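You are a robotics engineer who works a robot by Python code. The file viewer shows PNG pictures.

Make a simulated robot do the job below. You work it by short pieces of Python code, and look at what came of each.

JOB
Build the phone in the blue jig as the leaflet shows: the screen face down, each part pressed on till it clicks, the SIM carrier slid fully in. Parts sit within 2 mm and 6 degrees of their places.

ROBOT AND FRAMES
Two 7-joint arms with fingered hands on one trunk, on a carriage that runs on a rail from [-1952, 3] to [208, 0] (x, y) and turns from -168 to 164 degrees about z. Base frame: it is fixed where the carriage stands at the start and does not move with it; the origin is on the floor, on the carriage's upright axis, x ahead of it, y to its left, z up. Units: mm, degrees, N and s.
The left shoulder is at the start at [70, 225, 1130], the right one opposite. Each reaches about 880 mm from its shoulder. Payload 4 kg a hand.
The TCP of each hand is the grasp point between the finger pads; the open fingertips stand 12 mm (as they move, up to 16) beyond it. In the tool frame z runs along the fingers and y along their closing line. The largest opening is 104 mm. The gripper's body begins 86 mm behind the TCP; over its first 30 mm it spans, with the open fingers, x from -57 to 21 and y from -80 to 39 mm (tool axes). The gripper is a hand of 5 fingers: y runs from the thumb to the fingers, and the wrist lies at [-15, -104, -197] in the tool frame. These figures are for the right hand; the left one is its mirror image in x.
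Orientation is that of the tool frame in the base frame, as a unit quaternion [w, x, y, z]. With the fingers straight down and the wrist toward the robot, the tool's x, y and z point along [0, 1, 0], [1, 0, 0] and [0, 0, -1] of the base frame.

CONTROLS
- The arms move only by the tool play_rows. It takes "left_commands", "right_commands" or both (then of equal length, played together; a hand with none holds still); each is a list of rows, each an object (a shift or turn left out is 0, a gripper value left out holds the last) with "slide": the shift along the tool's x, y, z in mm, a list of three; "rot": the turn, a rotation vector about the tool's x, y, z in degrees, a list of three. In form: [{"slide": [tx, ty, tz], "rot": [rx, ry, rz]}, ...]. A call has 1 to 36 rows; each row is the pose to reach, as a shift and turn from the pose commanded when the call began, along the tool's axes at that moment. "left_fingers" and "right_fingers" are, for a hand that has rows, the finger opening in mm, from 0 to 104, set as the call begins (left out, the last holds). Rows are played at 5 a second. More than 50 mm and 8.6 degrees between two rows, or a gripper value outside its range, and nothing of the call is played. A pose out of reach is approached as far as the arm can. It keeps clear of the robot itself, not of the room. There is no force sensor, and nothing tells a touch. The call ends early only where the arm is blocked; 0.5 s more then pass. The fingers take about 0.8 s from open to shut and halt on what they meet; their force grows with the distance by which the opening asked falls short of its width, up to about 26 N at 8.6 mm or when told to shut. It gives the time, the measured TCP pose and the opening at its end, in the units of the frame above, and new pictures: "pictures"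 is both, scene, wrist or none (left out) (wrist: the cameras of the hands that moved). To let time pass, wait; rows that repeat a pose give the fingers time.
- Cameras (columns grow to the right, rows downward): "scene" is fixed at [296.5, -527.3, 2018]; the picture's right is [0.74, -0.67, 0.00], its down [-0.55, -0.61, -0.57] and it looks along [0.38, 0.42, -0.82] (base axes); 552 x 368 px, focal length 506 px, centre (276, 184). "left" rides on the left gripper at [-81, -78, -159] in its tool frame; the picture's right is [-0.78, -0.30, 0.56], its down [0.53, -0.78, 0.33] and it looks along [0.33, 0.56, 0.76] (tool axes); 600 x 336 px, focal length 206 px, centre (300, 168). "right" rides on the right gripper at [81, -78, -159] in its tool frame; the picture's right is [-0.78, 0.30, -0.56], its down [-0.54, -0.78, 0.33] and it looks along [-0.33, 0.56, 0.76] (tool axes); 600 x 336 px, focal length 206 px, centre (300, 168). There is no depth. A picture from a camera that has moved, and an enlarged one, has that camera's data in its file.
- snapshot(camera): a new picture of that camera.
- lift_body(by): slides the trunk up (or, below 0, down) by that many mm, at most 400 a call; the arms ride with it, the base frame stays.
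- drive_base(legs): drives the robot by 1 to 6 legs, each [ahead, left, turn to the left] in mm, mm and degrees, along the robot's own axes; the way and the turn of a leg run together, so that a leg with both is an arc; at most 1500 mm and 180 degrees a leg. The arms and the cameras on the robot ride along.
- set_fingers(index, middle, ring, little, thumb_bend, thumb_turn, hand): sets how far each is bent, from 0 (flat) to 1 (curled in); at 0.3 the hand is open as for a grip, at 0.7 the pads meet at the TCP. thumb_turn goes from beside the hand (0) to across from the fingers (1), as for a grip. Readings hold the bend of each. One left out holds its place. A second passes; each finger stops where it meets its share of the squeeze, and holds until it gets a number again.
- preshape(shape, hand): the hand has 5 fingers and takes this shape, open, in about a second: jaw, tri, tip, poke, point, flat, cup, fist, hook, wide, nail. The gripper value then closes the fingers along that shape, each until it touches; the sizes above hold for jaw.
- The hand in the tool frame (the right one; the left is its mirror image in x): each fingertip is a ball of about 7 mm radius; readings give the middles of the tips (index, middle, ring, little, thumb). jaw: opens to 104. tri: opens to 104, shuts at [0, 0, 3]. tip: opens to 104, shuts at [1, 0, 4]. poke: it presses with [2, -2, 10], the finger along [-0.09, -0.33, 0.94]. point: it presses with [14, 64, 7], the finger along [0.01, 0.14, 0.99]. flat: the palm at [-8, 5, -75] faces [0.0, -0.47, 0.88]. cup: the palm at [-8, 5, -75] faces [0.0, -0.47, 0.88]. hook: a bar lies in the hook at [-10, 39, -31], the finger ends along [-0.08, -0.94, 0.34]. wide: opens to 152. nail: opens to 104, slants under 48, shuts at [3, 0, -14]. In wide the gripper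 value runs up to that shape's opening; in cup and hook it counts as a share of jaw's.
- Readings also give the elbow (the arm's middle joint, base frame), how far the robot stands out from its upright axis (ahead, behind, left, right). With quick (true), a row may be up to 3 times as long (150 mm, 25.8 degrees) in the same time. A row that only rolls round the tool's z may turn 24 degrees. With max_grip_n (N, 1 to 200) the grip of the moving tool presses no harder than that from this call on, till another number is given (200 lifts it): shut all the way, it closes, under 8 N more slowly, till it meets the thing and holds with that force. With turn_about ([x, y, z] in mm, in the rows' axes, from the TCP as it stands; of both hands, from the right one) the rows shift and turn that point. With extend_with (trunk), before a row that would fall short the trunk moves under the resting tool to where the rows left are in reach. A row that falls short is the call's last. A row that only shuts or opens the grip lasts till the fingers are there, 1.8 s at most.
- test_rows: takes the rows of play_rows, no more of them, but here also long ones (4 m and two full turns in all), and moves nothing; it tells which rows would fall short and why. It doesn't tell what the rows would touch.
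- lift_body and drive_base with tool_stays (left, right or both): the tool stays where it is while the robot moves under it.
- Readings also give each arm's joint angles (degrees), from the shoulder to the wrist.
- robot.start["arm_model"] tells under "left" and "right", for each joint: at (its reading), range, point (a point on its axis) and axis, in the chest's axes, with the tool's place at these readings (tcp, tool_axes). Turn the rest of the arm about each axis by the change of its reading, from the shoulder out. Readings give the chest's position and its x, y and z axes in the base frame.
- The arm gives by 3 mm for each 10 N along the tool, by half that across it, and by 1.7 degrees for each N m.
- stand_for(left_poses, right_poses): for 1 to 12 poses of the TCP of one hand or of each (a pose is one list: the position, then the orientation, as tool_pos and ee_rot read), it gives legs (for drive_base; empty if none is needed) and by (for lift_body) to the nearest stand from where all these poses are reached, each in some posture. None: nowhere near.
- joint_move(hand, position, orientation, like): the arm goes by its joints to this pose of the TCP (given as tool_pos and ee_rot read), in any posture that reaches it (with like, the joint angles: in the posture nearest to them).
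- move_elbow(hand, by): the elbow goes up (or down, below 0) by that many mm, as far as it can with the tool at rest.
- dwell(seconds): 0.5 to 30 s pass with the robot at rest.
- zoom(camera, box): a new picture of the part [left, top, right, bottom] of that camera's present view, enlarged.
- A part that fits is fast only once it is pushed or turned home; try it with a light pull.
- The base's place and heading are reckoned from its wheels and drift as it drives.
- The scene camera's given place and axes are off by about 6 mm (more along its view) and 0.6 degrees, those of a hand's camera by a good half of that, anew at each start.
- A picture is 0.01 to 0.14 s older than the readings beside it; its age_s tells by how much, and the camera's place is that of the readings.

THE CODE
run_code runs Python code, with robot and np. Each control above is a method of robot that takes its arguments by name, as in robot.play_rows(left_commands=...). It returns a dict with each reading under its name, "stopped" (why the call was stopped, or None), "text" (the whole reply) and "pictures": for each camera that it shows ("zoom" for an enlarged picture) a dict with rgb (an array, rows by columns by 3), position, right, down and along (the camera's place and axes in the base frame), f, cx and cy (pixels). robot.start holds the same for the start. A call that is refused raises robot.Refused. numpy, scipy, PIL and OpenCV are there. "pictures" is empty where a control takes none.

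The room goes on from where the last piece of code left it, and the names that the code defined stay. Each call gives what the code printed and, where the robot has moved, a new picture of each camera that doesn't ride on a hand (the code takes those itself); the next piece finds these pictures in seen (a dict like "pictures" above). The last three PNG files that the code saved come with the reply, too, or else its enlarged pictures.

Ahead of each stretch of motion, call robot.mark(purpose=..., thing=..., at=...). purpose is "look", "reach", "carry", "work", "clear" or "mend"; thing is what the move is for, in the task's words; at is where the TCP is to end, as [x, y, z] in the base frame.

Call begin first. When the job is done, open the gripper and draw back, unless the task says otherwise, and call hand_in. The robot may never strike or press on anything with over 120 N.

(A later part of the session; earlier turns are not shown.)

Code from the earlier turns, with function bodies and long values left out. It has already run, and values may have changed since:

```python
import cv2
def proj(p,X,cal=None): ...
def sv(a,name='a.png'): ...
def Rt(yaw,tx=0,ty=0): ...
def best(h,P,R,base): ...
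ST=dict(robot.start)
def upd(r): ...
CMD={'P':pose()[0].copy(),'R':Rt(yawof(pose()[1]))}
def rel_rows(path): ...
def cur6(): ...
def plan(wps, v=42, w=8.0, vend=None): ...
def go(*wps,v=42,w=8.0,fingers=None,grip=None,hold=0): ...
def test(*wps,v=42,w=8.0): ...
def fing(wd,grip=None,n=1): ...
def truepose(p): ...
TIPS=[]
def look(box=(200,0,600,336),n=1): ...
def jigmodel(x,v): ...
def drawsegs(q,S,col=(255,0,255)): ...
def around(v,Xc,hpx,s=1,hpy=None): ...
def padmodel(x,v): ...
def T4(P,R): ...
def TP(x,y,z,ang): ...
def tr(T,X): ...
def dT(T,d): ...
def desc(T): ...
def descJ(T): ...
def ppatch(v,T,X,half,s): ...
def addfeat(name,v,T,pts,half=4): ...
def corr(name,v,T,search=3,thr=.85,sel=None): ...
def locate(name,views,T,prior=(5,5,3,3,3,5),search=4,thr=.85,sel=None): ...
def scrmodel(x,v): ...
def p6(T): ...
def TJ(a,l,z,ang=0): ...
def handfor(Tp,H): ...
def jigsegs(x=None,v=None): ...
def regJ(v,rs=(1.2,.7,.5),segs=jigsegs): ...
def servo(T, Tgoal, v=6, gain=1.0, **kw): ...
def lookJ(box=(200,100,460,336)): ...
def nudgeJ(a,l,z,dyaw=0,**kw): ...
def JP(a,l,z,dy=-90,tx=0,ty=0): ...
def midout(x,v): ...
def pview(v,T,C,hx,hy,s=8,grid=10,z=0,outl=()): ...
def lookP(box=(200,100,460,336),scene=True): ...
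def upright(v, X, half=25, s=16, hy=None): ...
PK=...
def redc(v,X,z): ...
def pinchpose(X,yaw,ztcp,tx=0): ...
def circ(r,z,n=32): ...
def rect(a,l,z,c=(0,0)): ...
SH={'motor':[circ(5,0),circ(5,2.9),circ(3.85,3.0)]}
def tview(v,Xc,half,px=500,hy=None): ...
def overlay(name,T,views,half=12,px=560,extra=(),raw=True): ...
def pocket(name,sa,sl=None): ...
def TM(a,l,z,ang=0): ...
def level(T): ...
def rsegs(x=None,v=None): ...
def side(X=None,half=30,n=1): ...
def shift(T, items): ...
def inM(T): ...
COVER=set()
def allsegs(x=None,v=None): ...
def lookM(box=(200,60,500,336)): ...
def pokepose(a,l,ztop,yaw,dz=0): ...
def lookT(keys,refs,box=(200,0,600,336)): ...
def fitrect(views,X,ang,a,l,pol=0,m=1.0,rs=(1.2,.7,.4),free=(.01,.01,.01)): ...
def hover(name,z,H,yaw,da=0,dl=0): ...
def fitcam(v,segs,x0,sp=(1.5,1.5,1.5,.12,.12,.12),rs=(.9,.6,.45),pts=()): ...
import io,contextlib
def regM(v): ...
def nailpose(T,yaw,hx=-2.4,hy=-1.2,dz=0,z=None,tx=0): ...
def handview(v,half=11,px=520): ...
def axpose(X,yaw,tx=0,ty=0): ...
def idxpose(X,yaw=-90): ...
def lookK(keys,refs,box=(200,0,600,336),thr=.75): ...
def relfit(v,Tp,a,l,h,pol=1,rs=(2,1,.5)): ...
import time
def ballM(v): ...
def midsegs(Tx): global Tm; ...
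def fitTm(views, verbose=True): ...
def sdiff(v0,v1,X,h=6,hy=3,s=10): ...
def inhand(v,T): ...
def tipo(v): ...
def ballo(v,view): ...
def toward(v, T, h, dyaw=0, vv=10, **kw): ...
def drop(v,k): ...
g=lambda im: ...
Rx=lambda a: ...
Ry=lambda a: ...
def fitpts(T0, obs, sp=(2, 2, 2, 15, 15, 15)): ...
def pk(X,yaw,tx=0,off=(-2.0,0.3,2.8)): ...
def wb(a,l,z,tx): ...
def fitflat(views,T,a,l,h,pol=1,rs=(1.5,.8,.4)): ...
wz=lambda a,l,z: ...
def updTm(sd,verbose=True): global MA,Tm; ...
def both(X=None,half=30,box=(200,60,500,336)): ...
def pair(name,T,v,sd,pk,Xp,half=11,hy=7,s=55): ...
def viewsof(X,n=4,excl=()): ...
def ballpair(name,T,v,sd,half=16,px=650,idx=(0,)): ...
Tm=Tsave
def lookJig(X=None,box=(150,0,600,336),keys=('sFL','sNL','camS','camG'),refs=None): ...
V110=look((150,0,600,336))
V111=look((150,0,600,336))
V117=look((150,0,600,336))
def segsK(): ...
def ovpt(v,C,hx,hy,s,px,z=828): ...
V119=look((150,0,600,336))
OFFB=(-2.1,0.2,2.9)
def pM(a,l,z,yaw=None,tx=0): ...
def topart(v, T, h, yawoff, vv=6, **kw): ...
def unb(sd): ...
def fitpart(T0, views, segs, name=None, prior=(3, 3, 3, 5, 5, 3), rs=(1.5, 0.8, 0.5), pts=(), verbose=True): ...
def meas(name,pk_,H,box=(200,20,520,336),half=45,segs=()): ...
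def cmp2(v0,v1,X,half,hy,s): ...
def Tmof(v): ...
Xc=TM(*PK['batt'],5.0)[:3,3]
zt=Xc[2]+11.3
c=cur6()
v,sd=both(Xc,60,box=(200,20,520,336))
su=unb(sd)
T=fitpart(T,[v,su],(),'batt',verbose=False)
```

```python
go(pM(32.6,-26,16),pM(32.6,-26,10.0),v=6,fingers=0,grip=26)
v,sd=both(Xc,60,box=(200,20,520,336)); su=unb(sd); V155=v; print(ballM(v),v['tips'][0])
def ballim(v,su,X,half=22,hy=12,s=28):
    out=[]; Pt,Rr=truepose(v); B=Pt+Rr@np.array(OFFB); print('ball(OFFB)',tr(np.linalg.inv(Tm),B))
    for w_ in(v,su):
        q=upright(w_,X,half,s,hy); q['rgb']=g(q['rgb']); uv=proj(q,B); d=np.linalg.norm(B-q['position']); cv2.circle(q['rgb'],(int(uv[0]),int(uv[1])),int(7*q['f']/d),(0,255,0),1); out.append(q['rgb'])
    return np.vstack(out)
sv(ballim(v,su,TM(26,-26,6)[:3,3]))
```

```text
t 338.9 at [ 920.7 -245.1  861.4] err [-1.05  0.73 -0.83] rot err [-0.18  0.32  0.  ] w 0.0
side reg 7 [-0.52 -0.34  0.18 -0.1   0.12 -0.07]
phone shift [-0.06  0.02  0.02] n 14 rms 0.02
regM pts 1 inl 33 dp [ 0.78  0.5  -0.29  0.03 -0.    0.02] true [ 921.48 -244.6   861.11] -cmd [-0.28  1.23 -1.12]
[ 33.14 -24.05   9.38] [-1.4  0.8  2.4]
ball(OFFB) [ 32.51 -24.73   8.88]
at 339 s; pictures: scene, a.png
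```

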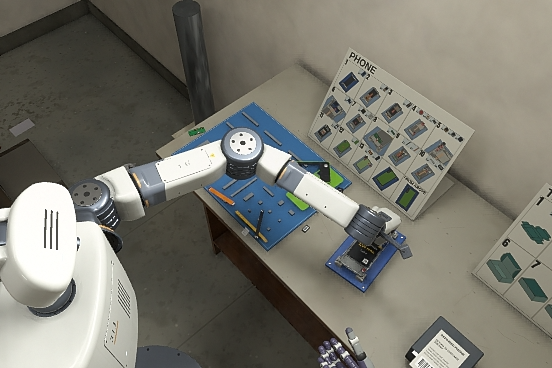

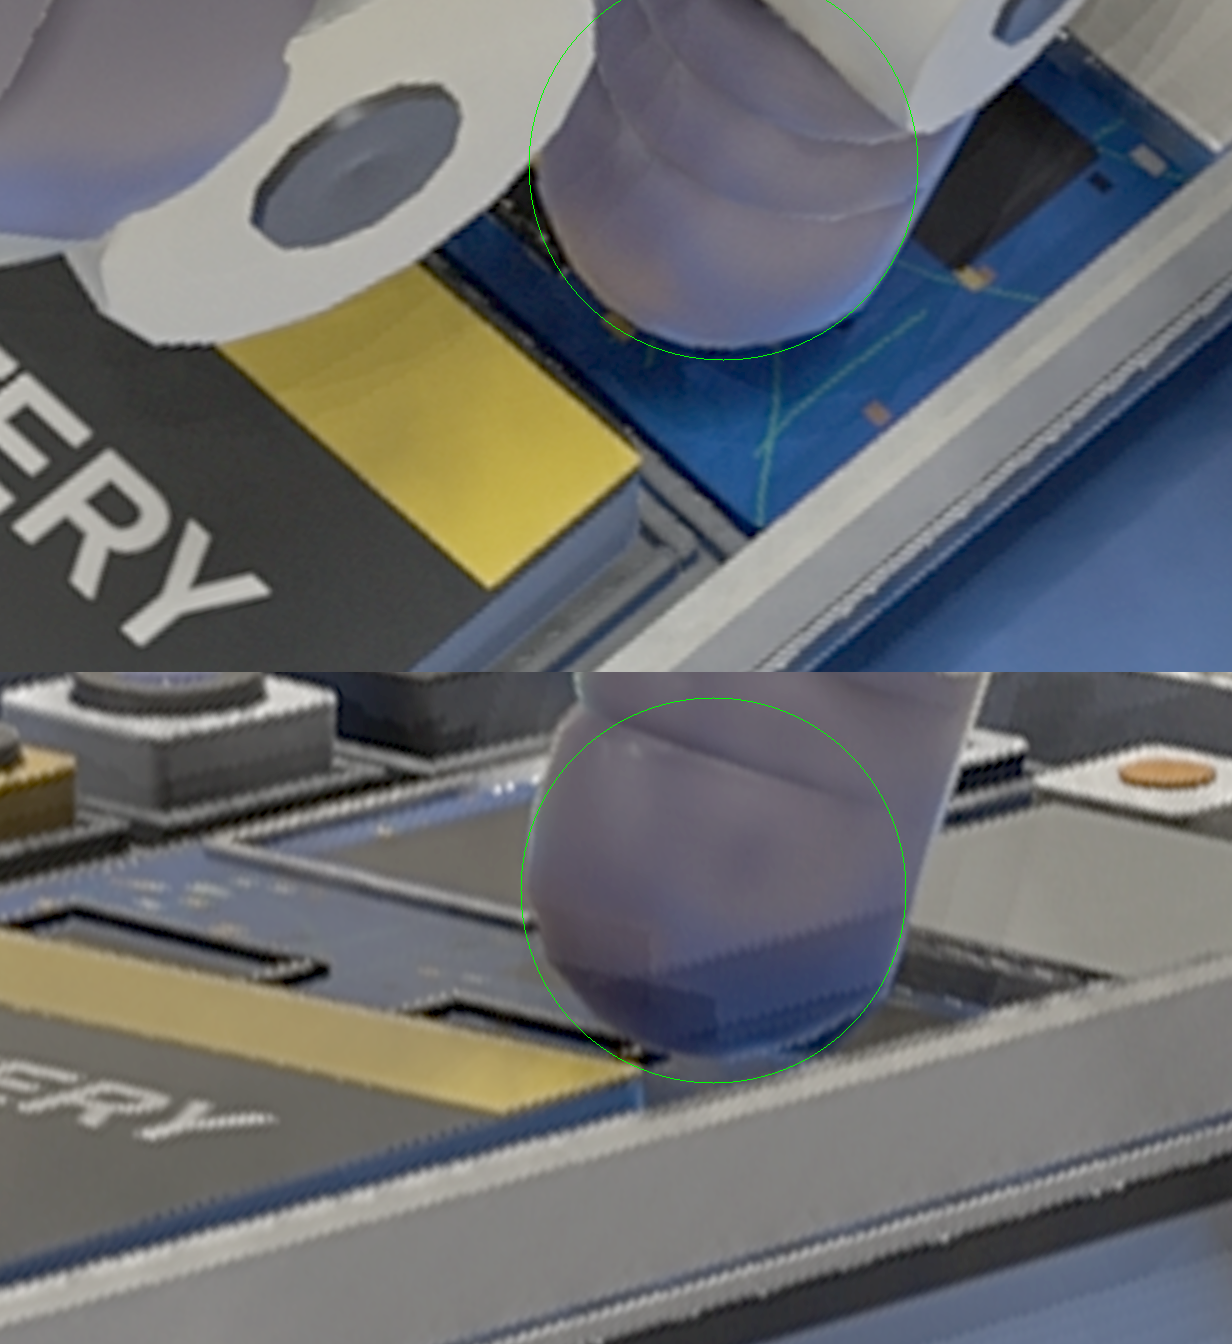

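```python
nudgeJ(-6.0,-0.3,-0.7,v=2.5,hold=1)
v,sd=both(Xc,60,box=(200,20,520,336)); su=unb(sd); V156=v; print(ballM(v),v['tips'][0])
T=fitpart(T,[v,su],(),'batt',verbose=False); print(inM(T))
sv(ballim(v,su,TM(24,-26,6)[:3,3]))
```

```text
t 340.1 at [ 916.1 -247.   861.7] err [ 0.24 -0.02  0.17] rot err [-0.09  0.24  0.  ] w 0.0
side reg 7 [-0.52 -0.16  0.23 -0.1   0.12 -0.07]
phone shift [-0.02  0.03  0.01] n 13 rms 0.04
regM pts 2 inl 35 dp [ 0.64  1.15 -1.17 -0.02 -0.03  0.06] true [ 916.74 -245.85  860.53] -cmd [ 0.89  1.13 -1.01]
[ 28.25 -24.61   8.79] [-1.4  0.8  2.4]
[-13.94  -0.07   4.3    1.17   0.02  -1.06]
ball(OFFB) [ 27.62 -25.28   8.29]
at 340 s; pictures: scene, a.png
```

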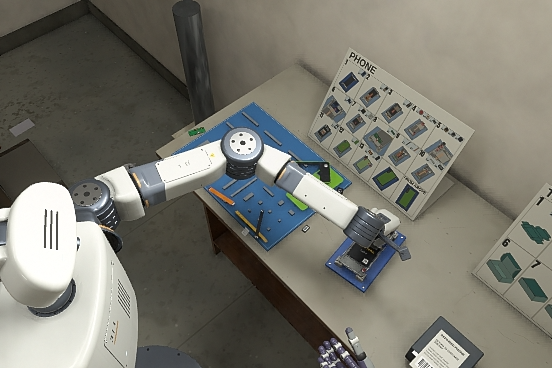

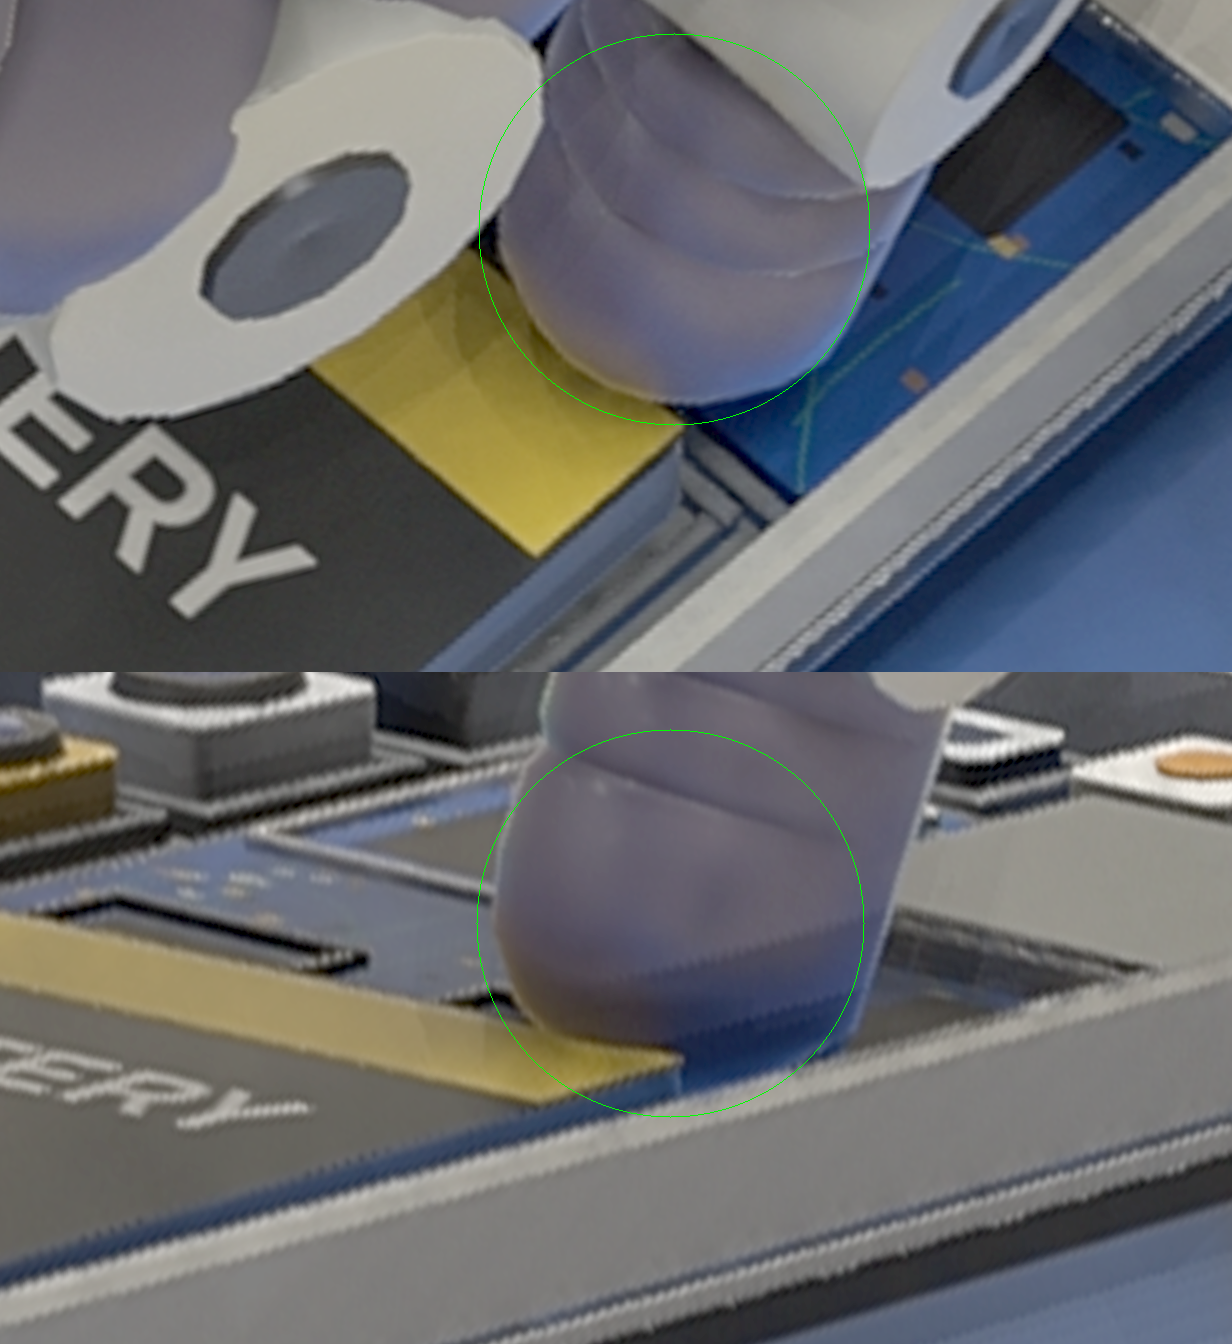

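```python
nudgeJ(-2.8,0,0,v=2,hold=1)
v,sd=both(Xc,60,box=(200,20,520,336)); su=unb(sd); V157=v; print(ballM(v),v['tips'][0])
T=fitpart(T,[v,su],(),'batt',verbose=False); print(inM(T))
sv(ballim(v,su,TM(24,-26,6)[:3,3]))
```

```text
t 341.1 at [ 913.2 -247.2  862.5] err [0.12 0.18 0.97] rot err [-0.09  0.24  0.  ] w 0.0
phone shift [-0.02  0.03  0.03] n 11 rms 0.03
regM pts 2 inl 35 dp [ 0.59  1.37 -1.35  0.03 -0.08  0.04] true [ 913.79 -245.83  861.15] -cmd [ 0.7   1.54 -0.38]
[ 26.07 -25.4    7.3 ] [-2.6  1.6  4.5]
[-13.97  -0.09   4.31   1.14   0.03  -1.06]
ball(OFFB) [ 24.69 -24.84   8.9 ]
at 341 s; pictures: scene, a.png
```

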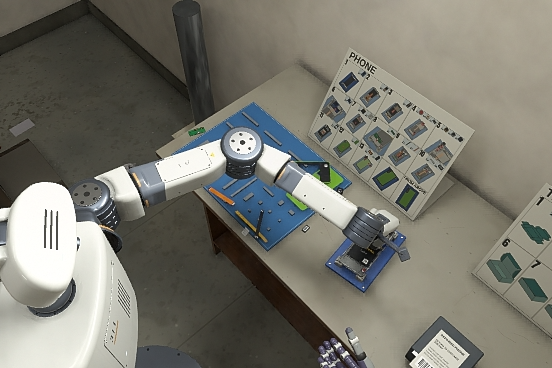

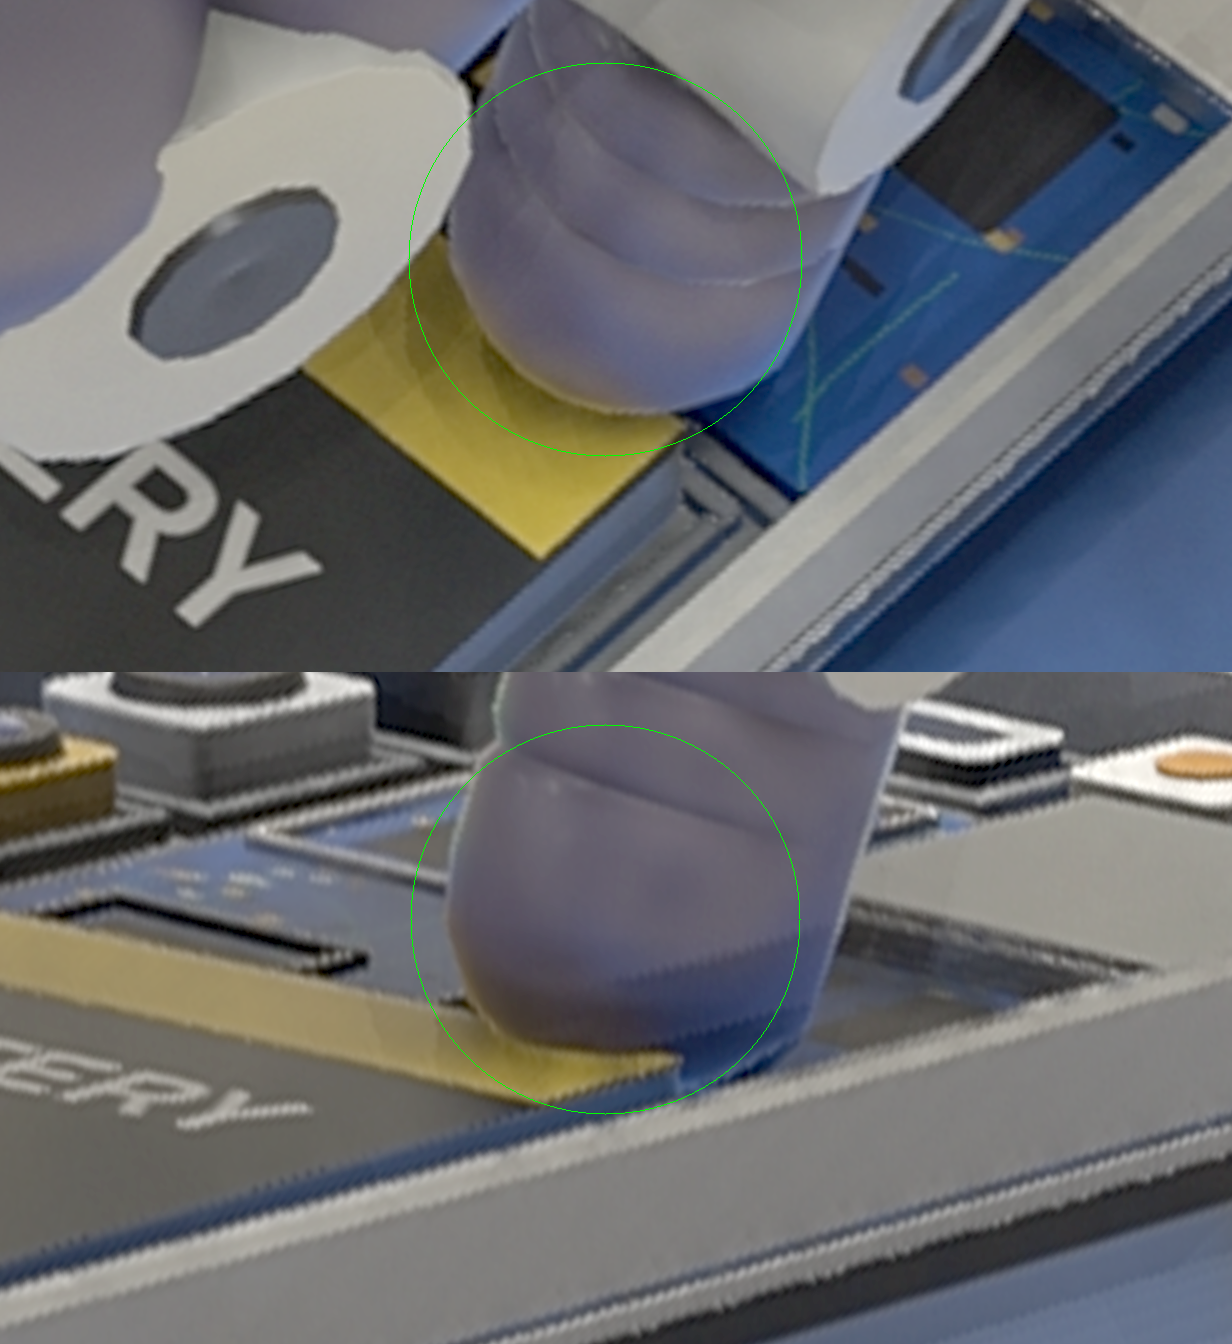

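```python
nudgeJ(-3.5,0.3,-2.5,v=2,hold=1)
v,sd=both(Xc,60,box=(200,20,520,336)); su=unb(sd); V158=v; print(ballM(v),v['tips'][0])
T=fitpart(T,[v,su],(),'batt',verbose=False); print(inM(T))
sv(ballim(v,su,TM(24,-26,6)[:3,3]))
```

```text
t 342.4 at [ 910.9 -246.   862. ] err [1.32 1.57 2.97] rot err [-0.16 -0.01  0.16] w 0.0
phone shift [-0.08  0.03  0.02] n 11 rms 0.06
regM pts 2 inl 36 dp [ 1.27  2.21 -2.02  0.12  0.05 -0.02] true [ 911.69 -246.23  861.74] -cmd [2.11 1.34 2.71]
[ 24.94 -24.69   8.28] [-1.8  2.5  4.1]
[-13.91  -0.04   4.29   1.17   0.05  -0.99]
ball(OFFB) [ 22.63 -24.9    9.48]
at 342 s; pictures: scene, a.png
```

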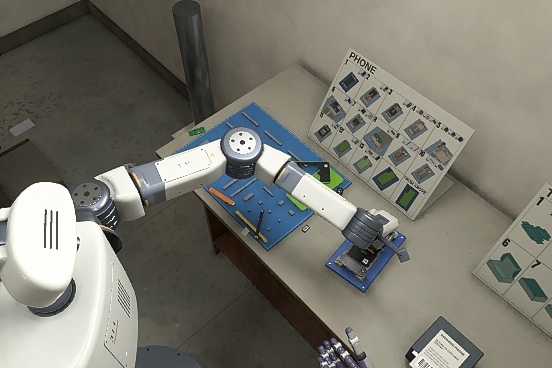

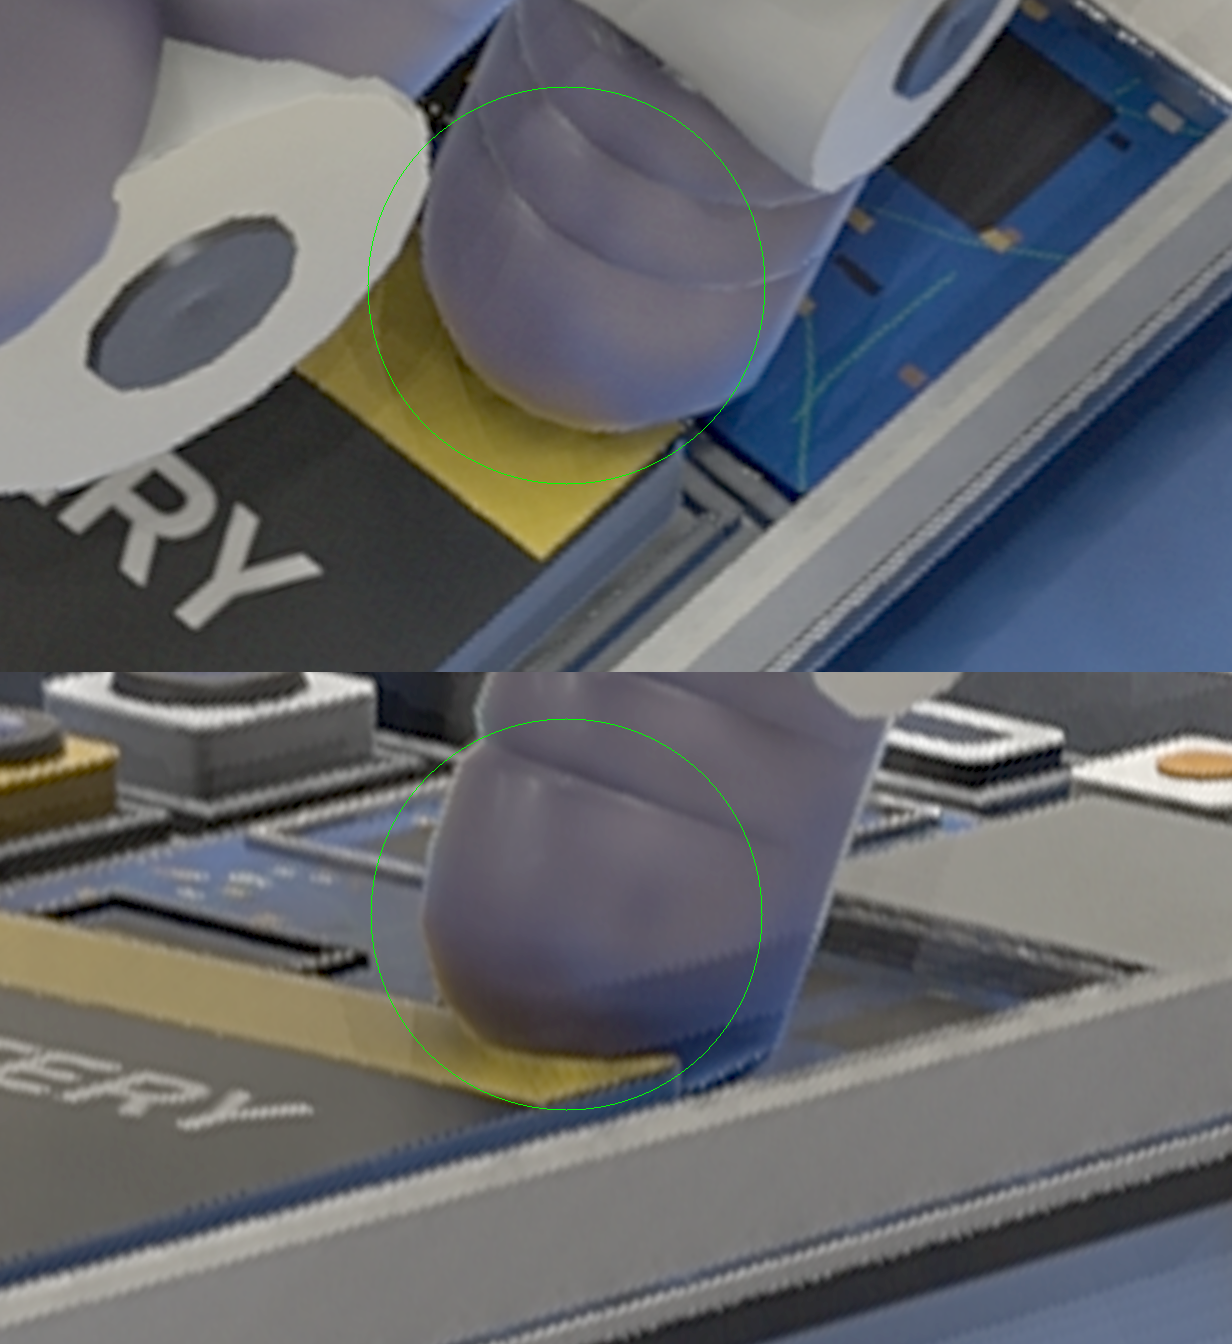

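```python
robot.mark(purpose='clear',thing='battery',at=[float(x) for x in pM(30,-24,36)[:3]])
go(pM(28,-25,13),pM(30,-24,36),v=12)
v,sd=both(Xc,60,box=(200,20,520,336)); su=unb(sd); V159=v; SD159=sd
T=fitpart(T,[v,su],(),'batt',verbose=False); print(inM(T)); BB=np.linalg.inv(Tm)@T; COVER.add('batt')
s2=side(np.array([685,33,825.]),30); SDs=s2
sv(g(np.hstack([upright(s2,np.array([685,33,828.]),30,11,22)['rgb'],tview(V117,np.array([685,33,828.]),30,660,22)['rgb']])))
```

```text
t 343.6 at [ 915.7 -243.7  887.7] err [-3.19  0.52 -0.54] rot err [-0.16 -0.01  0.08] w 0.0
side reg 7 [-0.62 -0.58  0.38 -0.11  0.12 -0.08]
phone shift [-0.01  0.06 -0.02] n 15 rms 0.03
regM pts 1 inl 40 dp [ 0.86  0.42 -0.56  0.06  0.08  0.01] true [ 916.56 -243.28  887.14] -cmd [-2.33  0.94 -1.1 ]
[-14.2   -0.3    4.4    1.2   -0.01  -1.05]
side reg 7 [-0.68 -0.58  0.36 -0.11  0.12 -0.09]
at 344 s; pictures: scene, a.png
```

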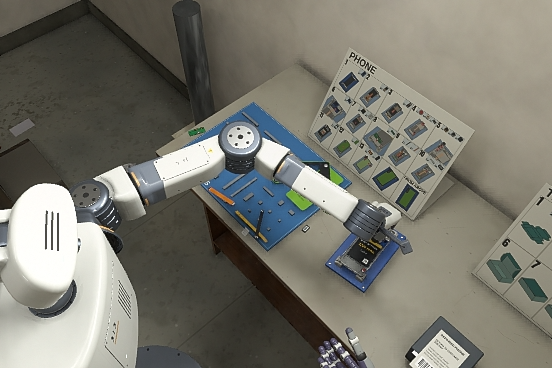

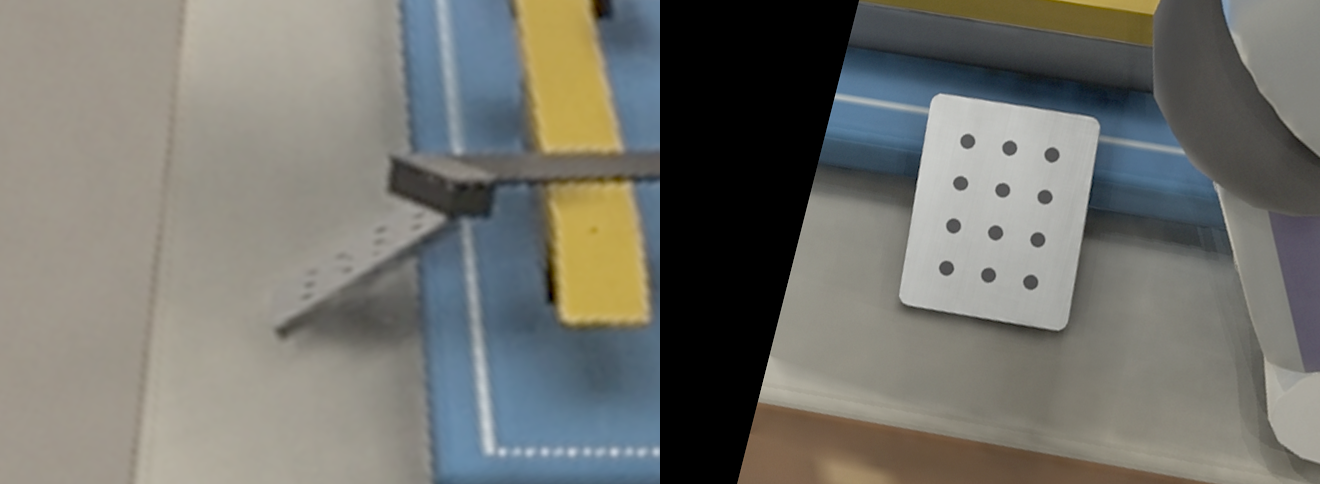

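```python
from scipy import ndimage as ndi
def dots(v,X,half=18,s=16):
    q=upright(v,np.array(X,float),half,s); im=q['rgb'].astype(float).mean(2); im=cv2.GaussianBlur(im,(0,0),2); bg=cv2.morphologyEx(im,cv2.MORPH_CLOSE,cv2.getStructuringElement(cv2.MORPH_ELLIPSE,(41,41)))
    d=(bg-im)/np.maximum(bg,1); lab,n=ndi.label((d>.22)&(bg>.7*np.percentile(bg,97))); out=[]
    for i in range(1,n+1):
        m=lab==i; ar=m.sum()/s/s; yy,xx=np.nonzero(m)
        if .4<ar<2.8 and np.ptp(xx)<2.3*s and np.ptp(yy)<2.3*s: w_=d[m]; out.append([(xx*w_).sum()/w_.sum(),(yy*w_).sum()/w_.sum()])
    return q,np.array(out)
DOT=np.array([[a_,l_,0] for a_ in(-6,-2,2,6) for l_ in(-4,0,4)],float)
def fitdots(T0,views,prior=(5,5,5,20,20,20),extra=(),gate=(2.2,1.0)):
    D=[dots(v_,T0[:3,3]) for v_ in views]; T_=T0
    for gt in gate:
        ob=list(extra)
        for q,U in D:
            if not len(U): continue
            Pp=proj(q,tr(T_,DOT))
            if gt==gate[0]:
                c=[(sum(np.linalg.norm(Pp[:,None]+(u-p)-U[None],axis=2).min(1)<14)-np.linalg.norm(u-p)/100,tuple(u-p)) for u in U for p in Pp if np.linalg.norm(u-p)<16*5]; Pp=Pp+np.array(max(c)[1])
            for X_,p in zip(DOT,Pp):
                k=np.argmin(np.linalg.norm(U-p,axis=1))
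                if np.linalg.norm(U[k]-p)<16*min(gt,1.4): ob.append((q,X_,U[k],.08))
        with contextlib.redirect_stdout(io.StringIO()): T_=fitpts(T0,ob,prior)
    r=[np.linalg.norm(proj(q,tr(T_,X_))-u)/16 for q,X_,u,_ in ob[len(extra):]]
    print('dots',len(r),'rms %.2f'%np.sqrt(np.mean(np.square(r))),desc(T_)); return T_
SH['shield']=[rect(20,16,0),rect(20,16,-1.2)]
T0_=T4([686,33,827],Ry(-32))
print(desc(T0_), T0_[:3,0])
TS=fitdots(T0_,[V117,V111,V119,V110])
for v_ in(V117,V111): fitdots(TS,[v_])
a1=overlay('shield',TS,[V117,V111,SDs],16,460); sv(g(a1))
```

```text
[686.  33. 827.   0. -32.   0.] [0.85 0.   0.53]
dots 48 rms 0.56 [690.2   32.66 824.83  -0.13 -33.44  -1.61]
dots 12 rms 0.01 [689.71  33.05 826.24  -0.2  -33.17  -0.28]
dots 12 rms 0.02 [688.01  33.43 827.68  -0.3  -32.81   0.36]
at 344 s; pictures: a.png
```

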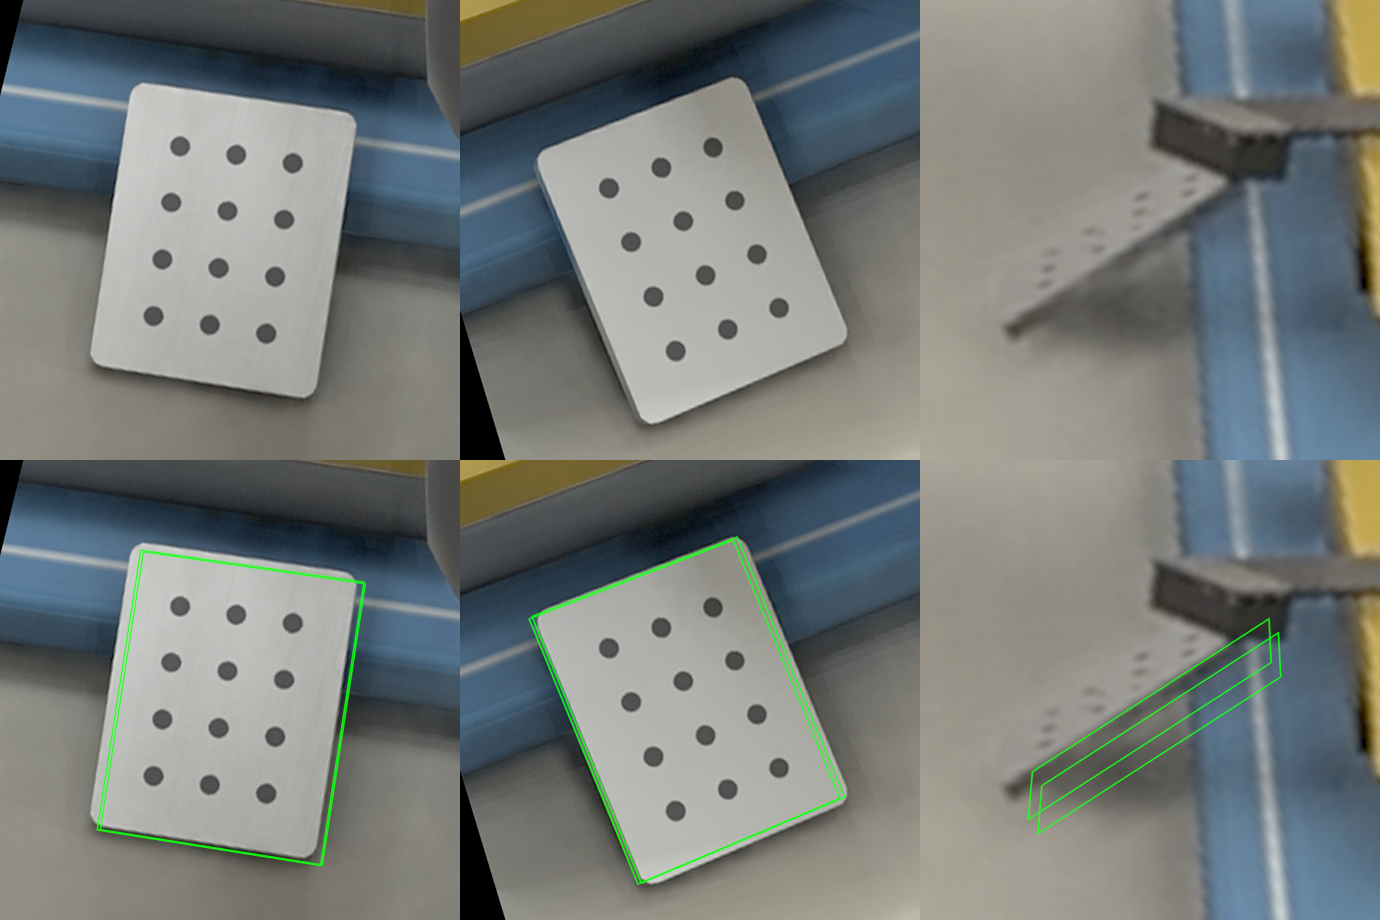

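```python
for s_,w_,t_ in TIPS:
    if s_=='nail' and 5<w_<26: print(w_,t_[[0,2]].tolist())
TS=T4([688.2,33.3,826.8],Ry(-33))
for ty in(33,22): print(ty,best('left',TS[:3,3],Rt(-88,0,ty),(198,-36.2,1130)))
n_=TS[:3,2]
Ph=TS[:3,3]+n_*14
test([800,-90,900,-35,0,10],list(Ph+n_*25)+[-88,0,31],list(Ph)+[-88,0,33],list(Ph-n_*23)+[-88,0,33],v=40)
```

```text
21.6 [[-2.4, 17.8, -12.3], [-2.3, -18.8, -14.9]]
19.4 [[-3.2, 17.6, -13.9], [-1.6, -16.9, -15.2]]
11.7 [[-3.7, 12.6, -12.5], [-2.7, -14.1, -14.3]]
16.1 [[-2.8, 14.2, -14.8], [-2.4, -16.5, -14.5]]
16.7 [[-2.9, 15.7, -13.0], [-2.9, -15.3, -15.0]]
16.7 [[-2.9, 15.7, -13.0], [-2.9, -15.3, -15.0]]
17.3 [[-2.6, 15.0, -14.1], [-2.9, -15.3, -15.0]]
7.1 [[-3.6, 7.3, -14.1], [-2.6, -15.2, -14.9]]
15.4 [[-2.8, 15.4, -13.5], [-2.3, -14.9, -15.7]]
15.4 [[-2.8, 15.4, -13.5], [-2.3, -14.9, -15.7]]
15.4 [[-2.8, 15.4, -13.5], [-2.3, -14.9, -15.7]]
12.0 [[-5.3, 12.9, -13.8], [-3.5, -16.1, -14.8]]
14.8 [[-3.2, 12.5, -14.2], [-1.8, -15.3, -16.2]]
14.4 [[-2.8, 15.0, -14.1], [-2.1, -15.8, -15.4]]
11.3 [[-2.8, 12.5, -13.3], [-1.6, -13.1, -14.7]]
10.9 [[-2.6, 13.0, -13.7], [-1.6, -13.1, -14.7]]
8.5 [[-3.9, 10.7, -14.3], [-1.6, -12.1, -15.6]]
8.2 [[-3.2, 10.6, -14.2], [-3.6, -11.8, -13.9]]
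7.5 [[-3.2, 10.6, -14.2], [-3.6, -11.8, -13.9]]
7.5 [[-3.2, 10.6, -14.2], [-3.6, -11.8, -13.9]]
7.5 [[-3.2, 10.6, -14.2], [-3.6, -11.8, -13.9]]
7.5 [[-3.2, 10.6, -14.2], [-3.6, -11.8, -13.9]]
13.6 [[-2.3, 14.3, -13.9], [-2.5, -13.8, -15.0]]
17.6 [[-3.0, 13.5, -12.8], [-3.9, -15.9, -14.9]]
11.7 [[-3.7, 13.1, -14.1], [-2.9, -14.0, -15.6]]
12.0 [[-2.4, 14.2, -13.2], [-2.3, -13.7, -15.0]]
12.0 [[-2.4, 14.2, -13.2], [-2.3, -13.7, -15.0]]
12.1 [[-2.4, 14.2, -13.2], [-2.3, -13.7, -15.0]]
12.9 [[-3.4, 14.1, -13.9], [-3.9, -14.2, -14.8]]
14.6 [[-3.3, 15.3, -13.0], [-2.1, -14.7, -14.6]]
14.7 [[-3.4, 13.5, -13.7], [-2.1, -14.7, -14.6]]
10.9 [[-3.2, 12.5, -14.1], [-3.5, -12.0, -15.0]]
9.6 [[-3.5, 11.8, -13.7], [-3.5, -12.0, -15.0]]
9.1 [[-3.2, 12.1, -14.8], [-3.5, -12.0, -15.0]]
9.1 [[-3.2, 12.1, -14.8], [-3.5, -12.0, -15.0]]
9.0 [[-3.2, 12.1, -14.8], [-1.9, -11.9, -14.6]]
14.6 [[-2.7, 14.8, -13.0], [-1.5, -14.5, -15.1]]
33 (240, None)
22 (263, 4, array([-31.,  53.,  20., 140.,  55., -61., -29.]), array([480., 414., 951.]))
left hand would fall short: row 12, 13, 14 (row 12: joint 4 at its end (1 is at the shoulder); short by 26.0 mm and 8.0 degrees; another posture of the arm reaches the last pose; with extend_with the robot looks for a place from which the rows are in reach)
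left fingertips at the last pose, as now bent (base frame): [[691.0, 37.0, 816.0], [674.0, 37.0, 864.0], [683.0, 41.0, 879.0], [689.0, 43.0, 891.0], [665.0, 37.0, 850.0]]
at 344 s; pictures: scene
```

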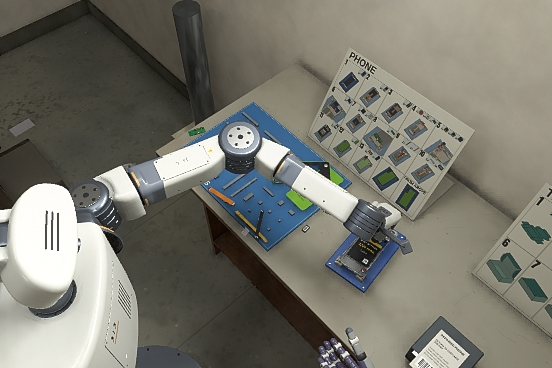

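```python
def hpose(Tp,h,yaw,tx=0,ty=0,up=0):
    R_=Rt(yaw,tx,ty); return list(Tp[:3,3]-R_@(np.array(h,float)+[0,0,up]))+[yaw,tx,ty]
hS=(-1.6,-0.6,-8.9)
wps=[[830,-120,897,-25,0,4],[700,25,872,-85,0,12],hpose(TS,hS,-89.3,0,21,up=22)]
path=plan(wps+[hpose(TS,hS,-89.3,0,26,up=8),hpose(TS,hS,-89.3,0,26)],42,8); t_=robot.test_rows(left_commands=rel_rows(path))['text']; print(len(path),t_)
if t_.startswith('every'):
    robot.mark(purpose='reach',thing='shield',at=[float(x) for x in hpose(TS,hS,-89.3,0,26)[:3]])
    upd(robot.preshape(shape='nail',hand='left'))
    go(*wps,v=36,w=7,fingers=18,grip=8)
    time.sleep(1); v=look((200,20,520,336)); V160=v; print(v['w'],v['tips'][[0,1,4]],ST['left_joint angles'])
    T=fitdots(TS,[v]); print(inhand(v,T)[:3,3]); s2=side(TS[:3,3],45)
    sv(g(np.hstack([overlay('shield',T,[v],35,700,raw=False),upright(s2,TS[:3,3]+[0,0,15],35,10)['rgb']])))
```

```text
15 every row is in reach
left fingertips at the last pose, as now bent (base frame): [[691.0, 36.0, 816.0], [680.0, 37.0, 866.0], [691.0, 40.0, 880.0], [699.0, 42.0, 891.0], [669.0, 37.0, 854.0]]
t 348.2 at [682.9  32.5 839.1] err [-2.11 -0.16 -0.5 ] rot err [-0.13  0.02 -0.02] w 18.5
18.5 [[ -2.4  17.3 -13.7]
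 [  9.1  -3.6 -46.9]
 [ -1.9 -17.1 -15.2]] [85.0, 98.5, -112.1, 140.3, 48.4, -33.6, -2.2]
dots 11 rms 0.05 [687.6   32.38 826.17  -0.19 -33.23  -0.49]
[-0.24  0.15 13.76]
side reg 7 [-0.81 -0.38 -0.05 -0.07  0.1  -0.11]
at 348 s; pictures: scene, a.png
```

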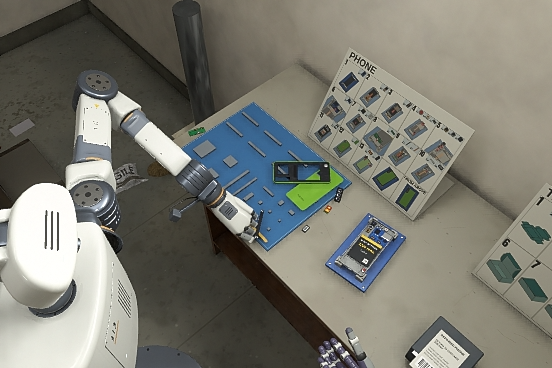

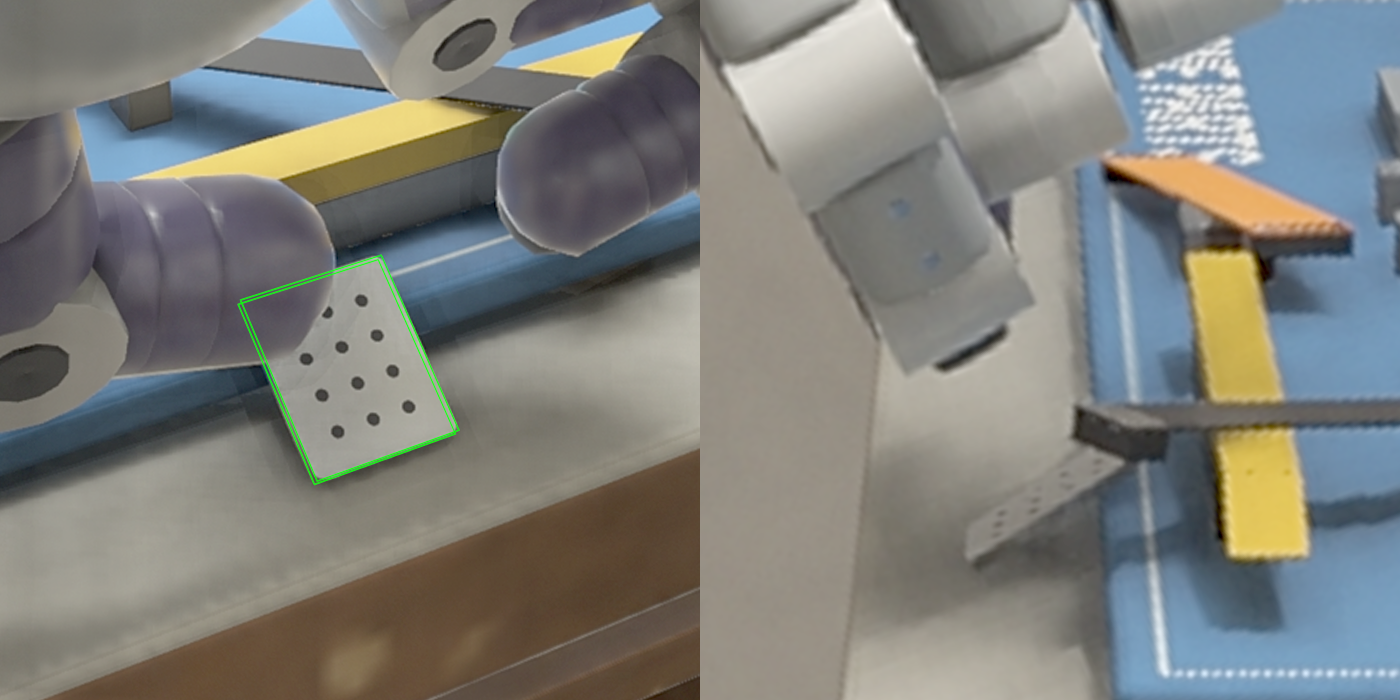

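```python
def relgoal(v,T,h,yaw,tx=0,ty=0,up=0):
    # commanded pose that brings the part (as seen in v) to tool coordinates h, keeping the present pose error
    e=truepose(v)[0]-CMD['P']; p=hpose(T,h,yaw,tx,ty,up); p[:3]=list(np.array(p[:3])-e); return p
hS=(0.2,-0.2,-8.9)
w1=relgoal(v,T,hS,-89.3,0,26,up=7); w1[0]-=2.5; w2=relgoal(v,T,hS,-89.3,0,27,up=1.0)
t_=robot.test_rows(left_commands=rel_rows(plan([w1,w2],6,3)))['text']; print(t_,w1,w2)
if t_.startswith('every'):
    go(w1,w2,v=6,w=3)
    time.sleep(1); v=look((200,20,520,336)); V161=v; print(v['w'],v['tips'][[0,1,4]],ST['left_joint angles'])
    T=fitdots(T,[v]); print(inhand(v,T)[:3,3]); s2=side(TS[:3,3],45)
    sv(g(np.hstack([overlay('shield',T,[v],25,700,raw=False),upright(s2,TS[:3,3]+[0,0,10],35,10)['rgb']])))
```

```text
every row is in reach
left fingertips at the last pose, as now bent (base frame): [[684.0, 16.0, 830.0], [679.0, 37.0, 866.0], [689.0, 40.0, 881.0], [696.0, 41.0, 891.0], [683.0, 50.0, 832.0]] [np.float64(687.8620183333196), np.float64(32.34798839334155), np.float64(824.8739723225335), -89.3, 0, 26] [np.float64(693.1169899869695), np.float64(32.38164839639273), np.float64(819.5396055988238), -89.3, 0, 27]
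t 349.5 at [692.   30.5 818. ] err [-1.12 -1.88 -1.54] rot err [0.17 0.29 0.05] w 18.5
18.5 [[ -2.4  17.3 -13.7]
 [  9.1  -3.6 -46.9]
 [ -1.9 -17.1 -15.2]] [84.3, 96.1, -118.5, 139.8, 27.0, -32.2, 11.1]
dots 11 rms 0.05 [688.45  31.   826.53   0.06 -33.22   0.62]
[ 0.67 -0.57 -9.22]
side reg 7 [-0.95 -0.21  0.03 -0.07  0.09 -0.12]
at 350 s; pictures: scene, a.png
```

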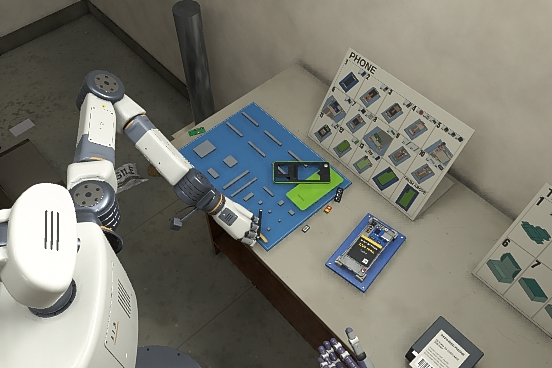

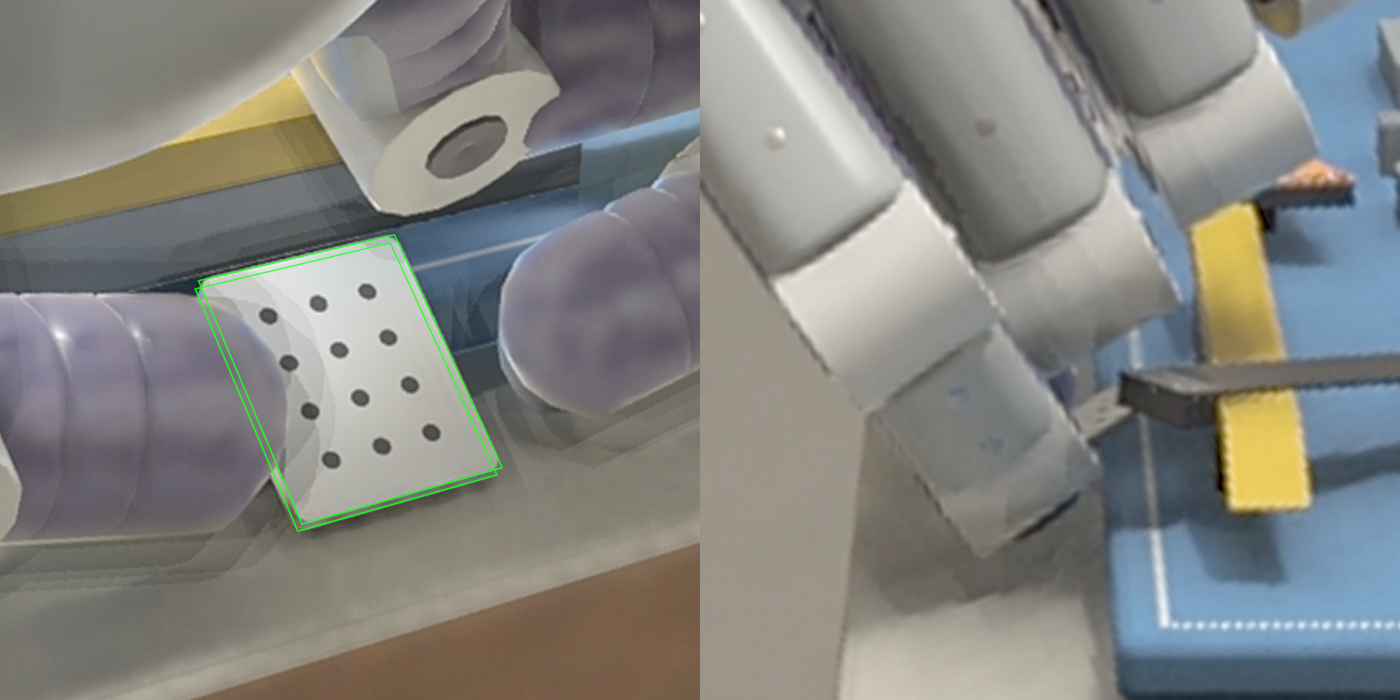

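```python
fing(0,8,n=2)
time.sleep(1); v=look((200,20,520,336)); V162=v
T=fitdots(T,[v]); print(inhand(v,T)[:3,3]); s2=side(TS[:3,3],45)
sv(g(np.hstack([overlay('shield',T,[v],25,700,raw=False),upright(s2,TS[:3,3]+[0,0,10],35,10)['rgb']])))
```

```text
w 9.6 [[-3.2, 12.1, -12.5], [8.1, -3.8, -55.1], [24.3, -7.0, -61.6], [36.1, -6.9, -68.2], [-2.3, -13.8, -14.8]] [-2.32 -0.08 -1.34]
dots 6 rms 0.05 [686.78  32.94 826.25   2.59 -33.92   0.01]
[ 0.04 -0.72 -8.99]
side reg 7 [-0.78 -0.3  -0.04 -0.07  0.1  -0.1 ]
at 351 s; pictures: scene, a.png
```

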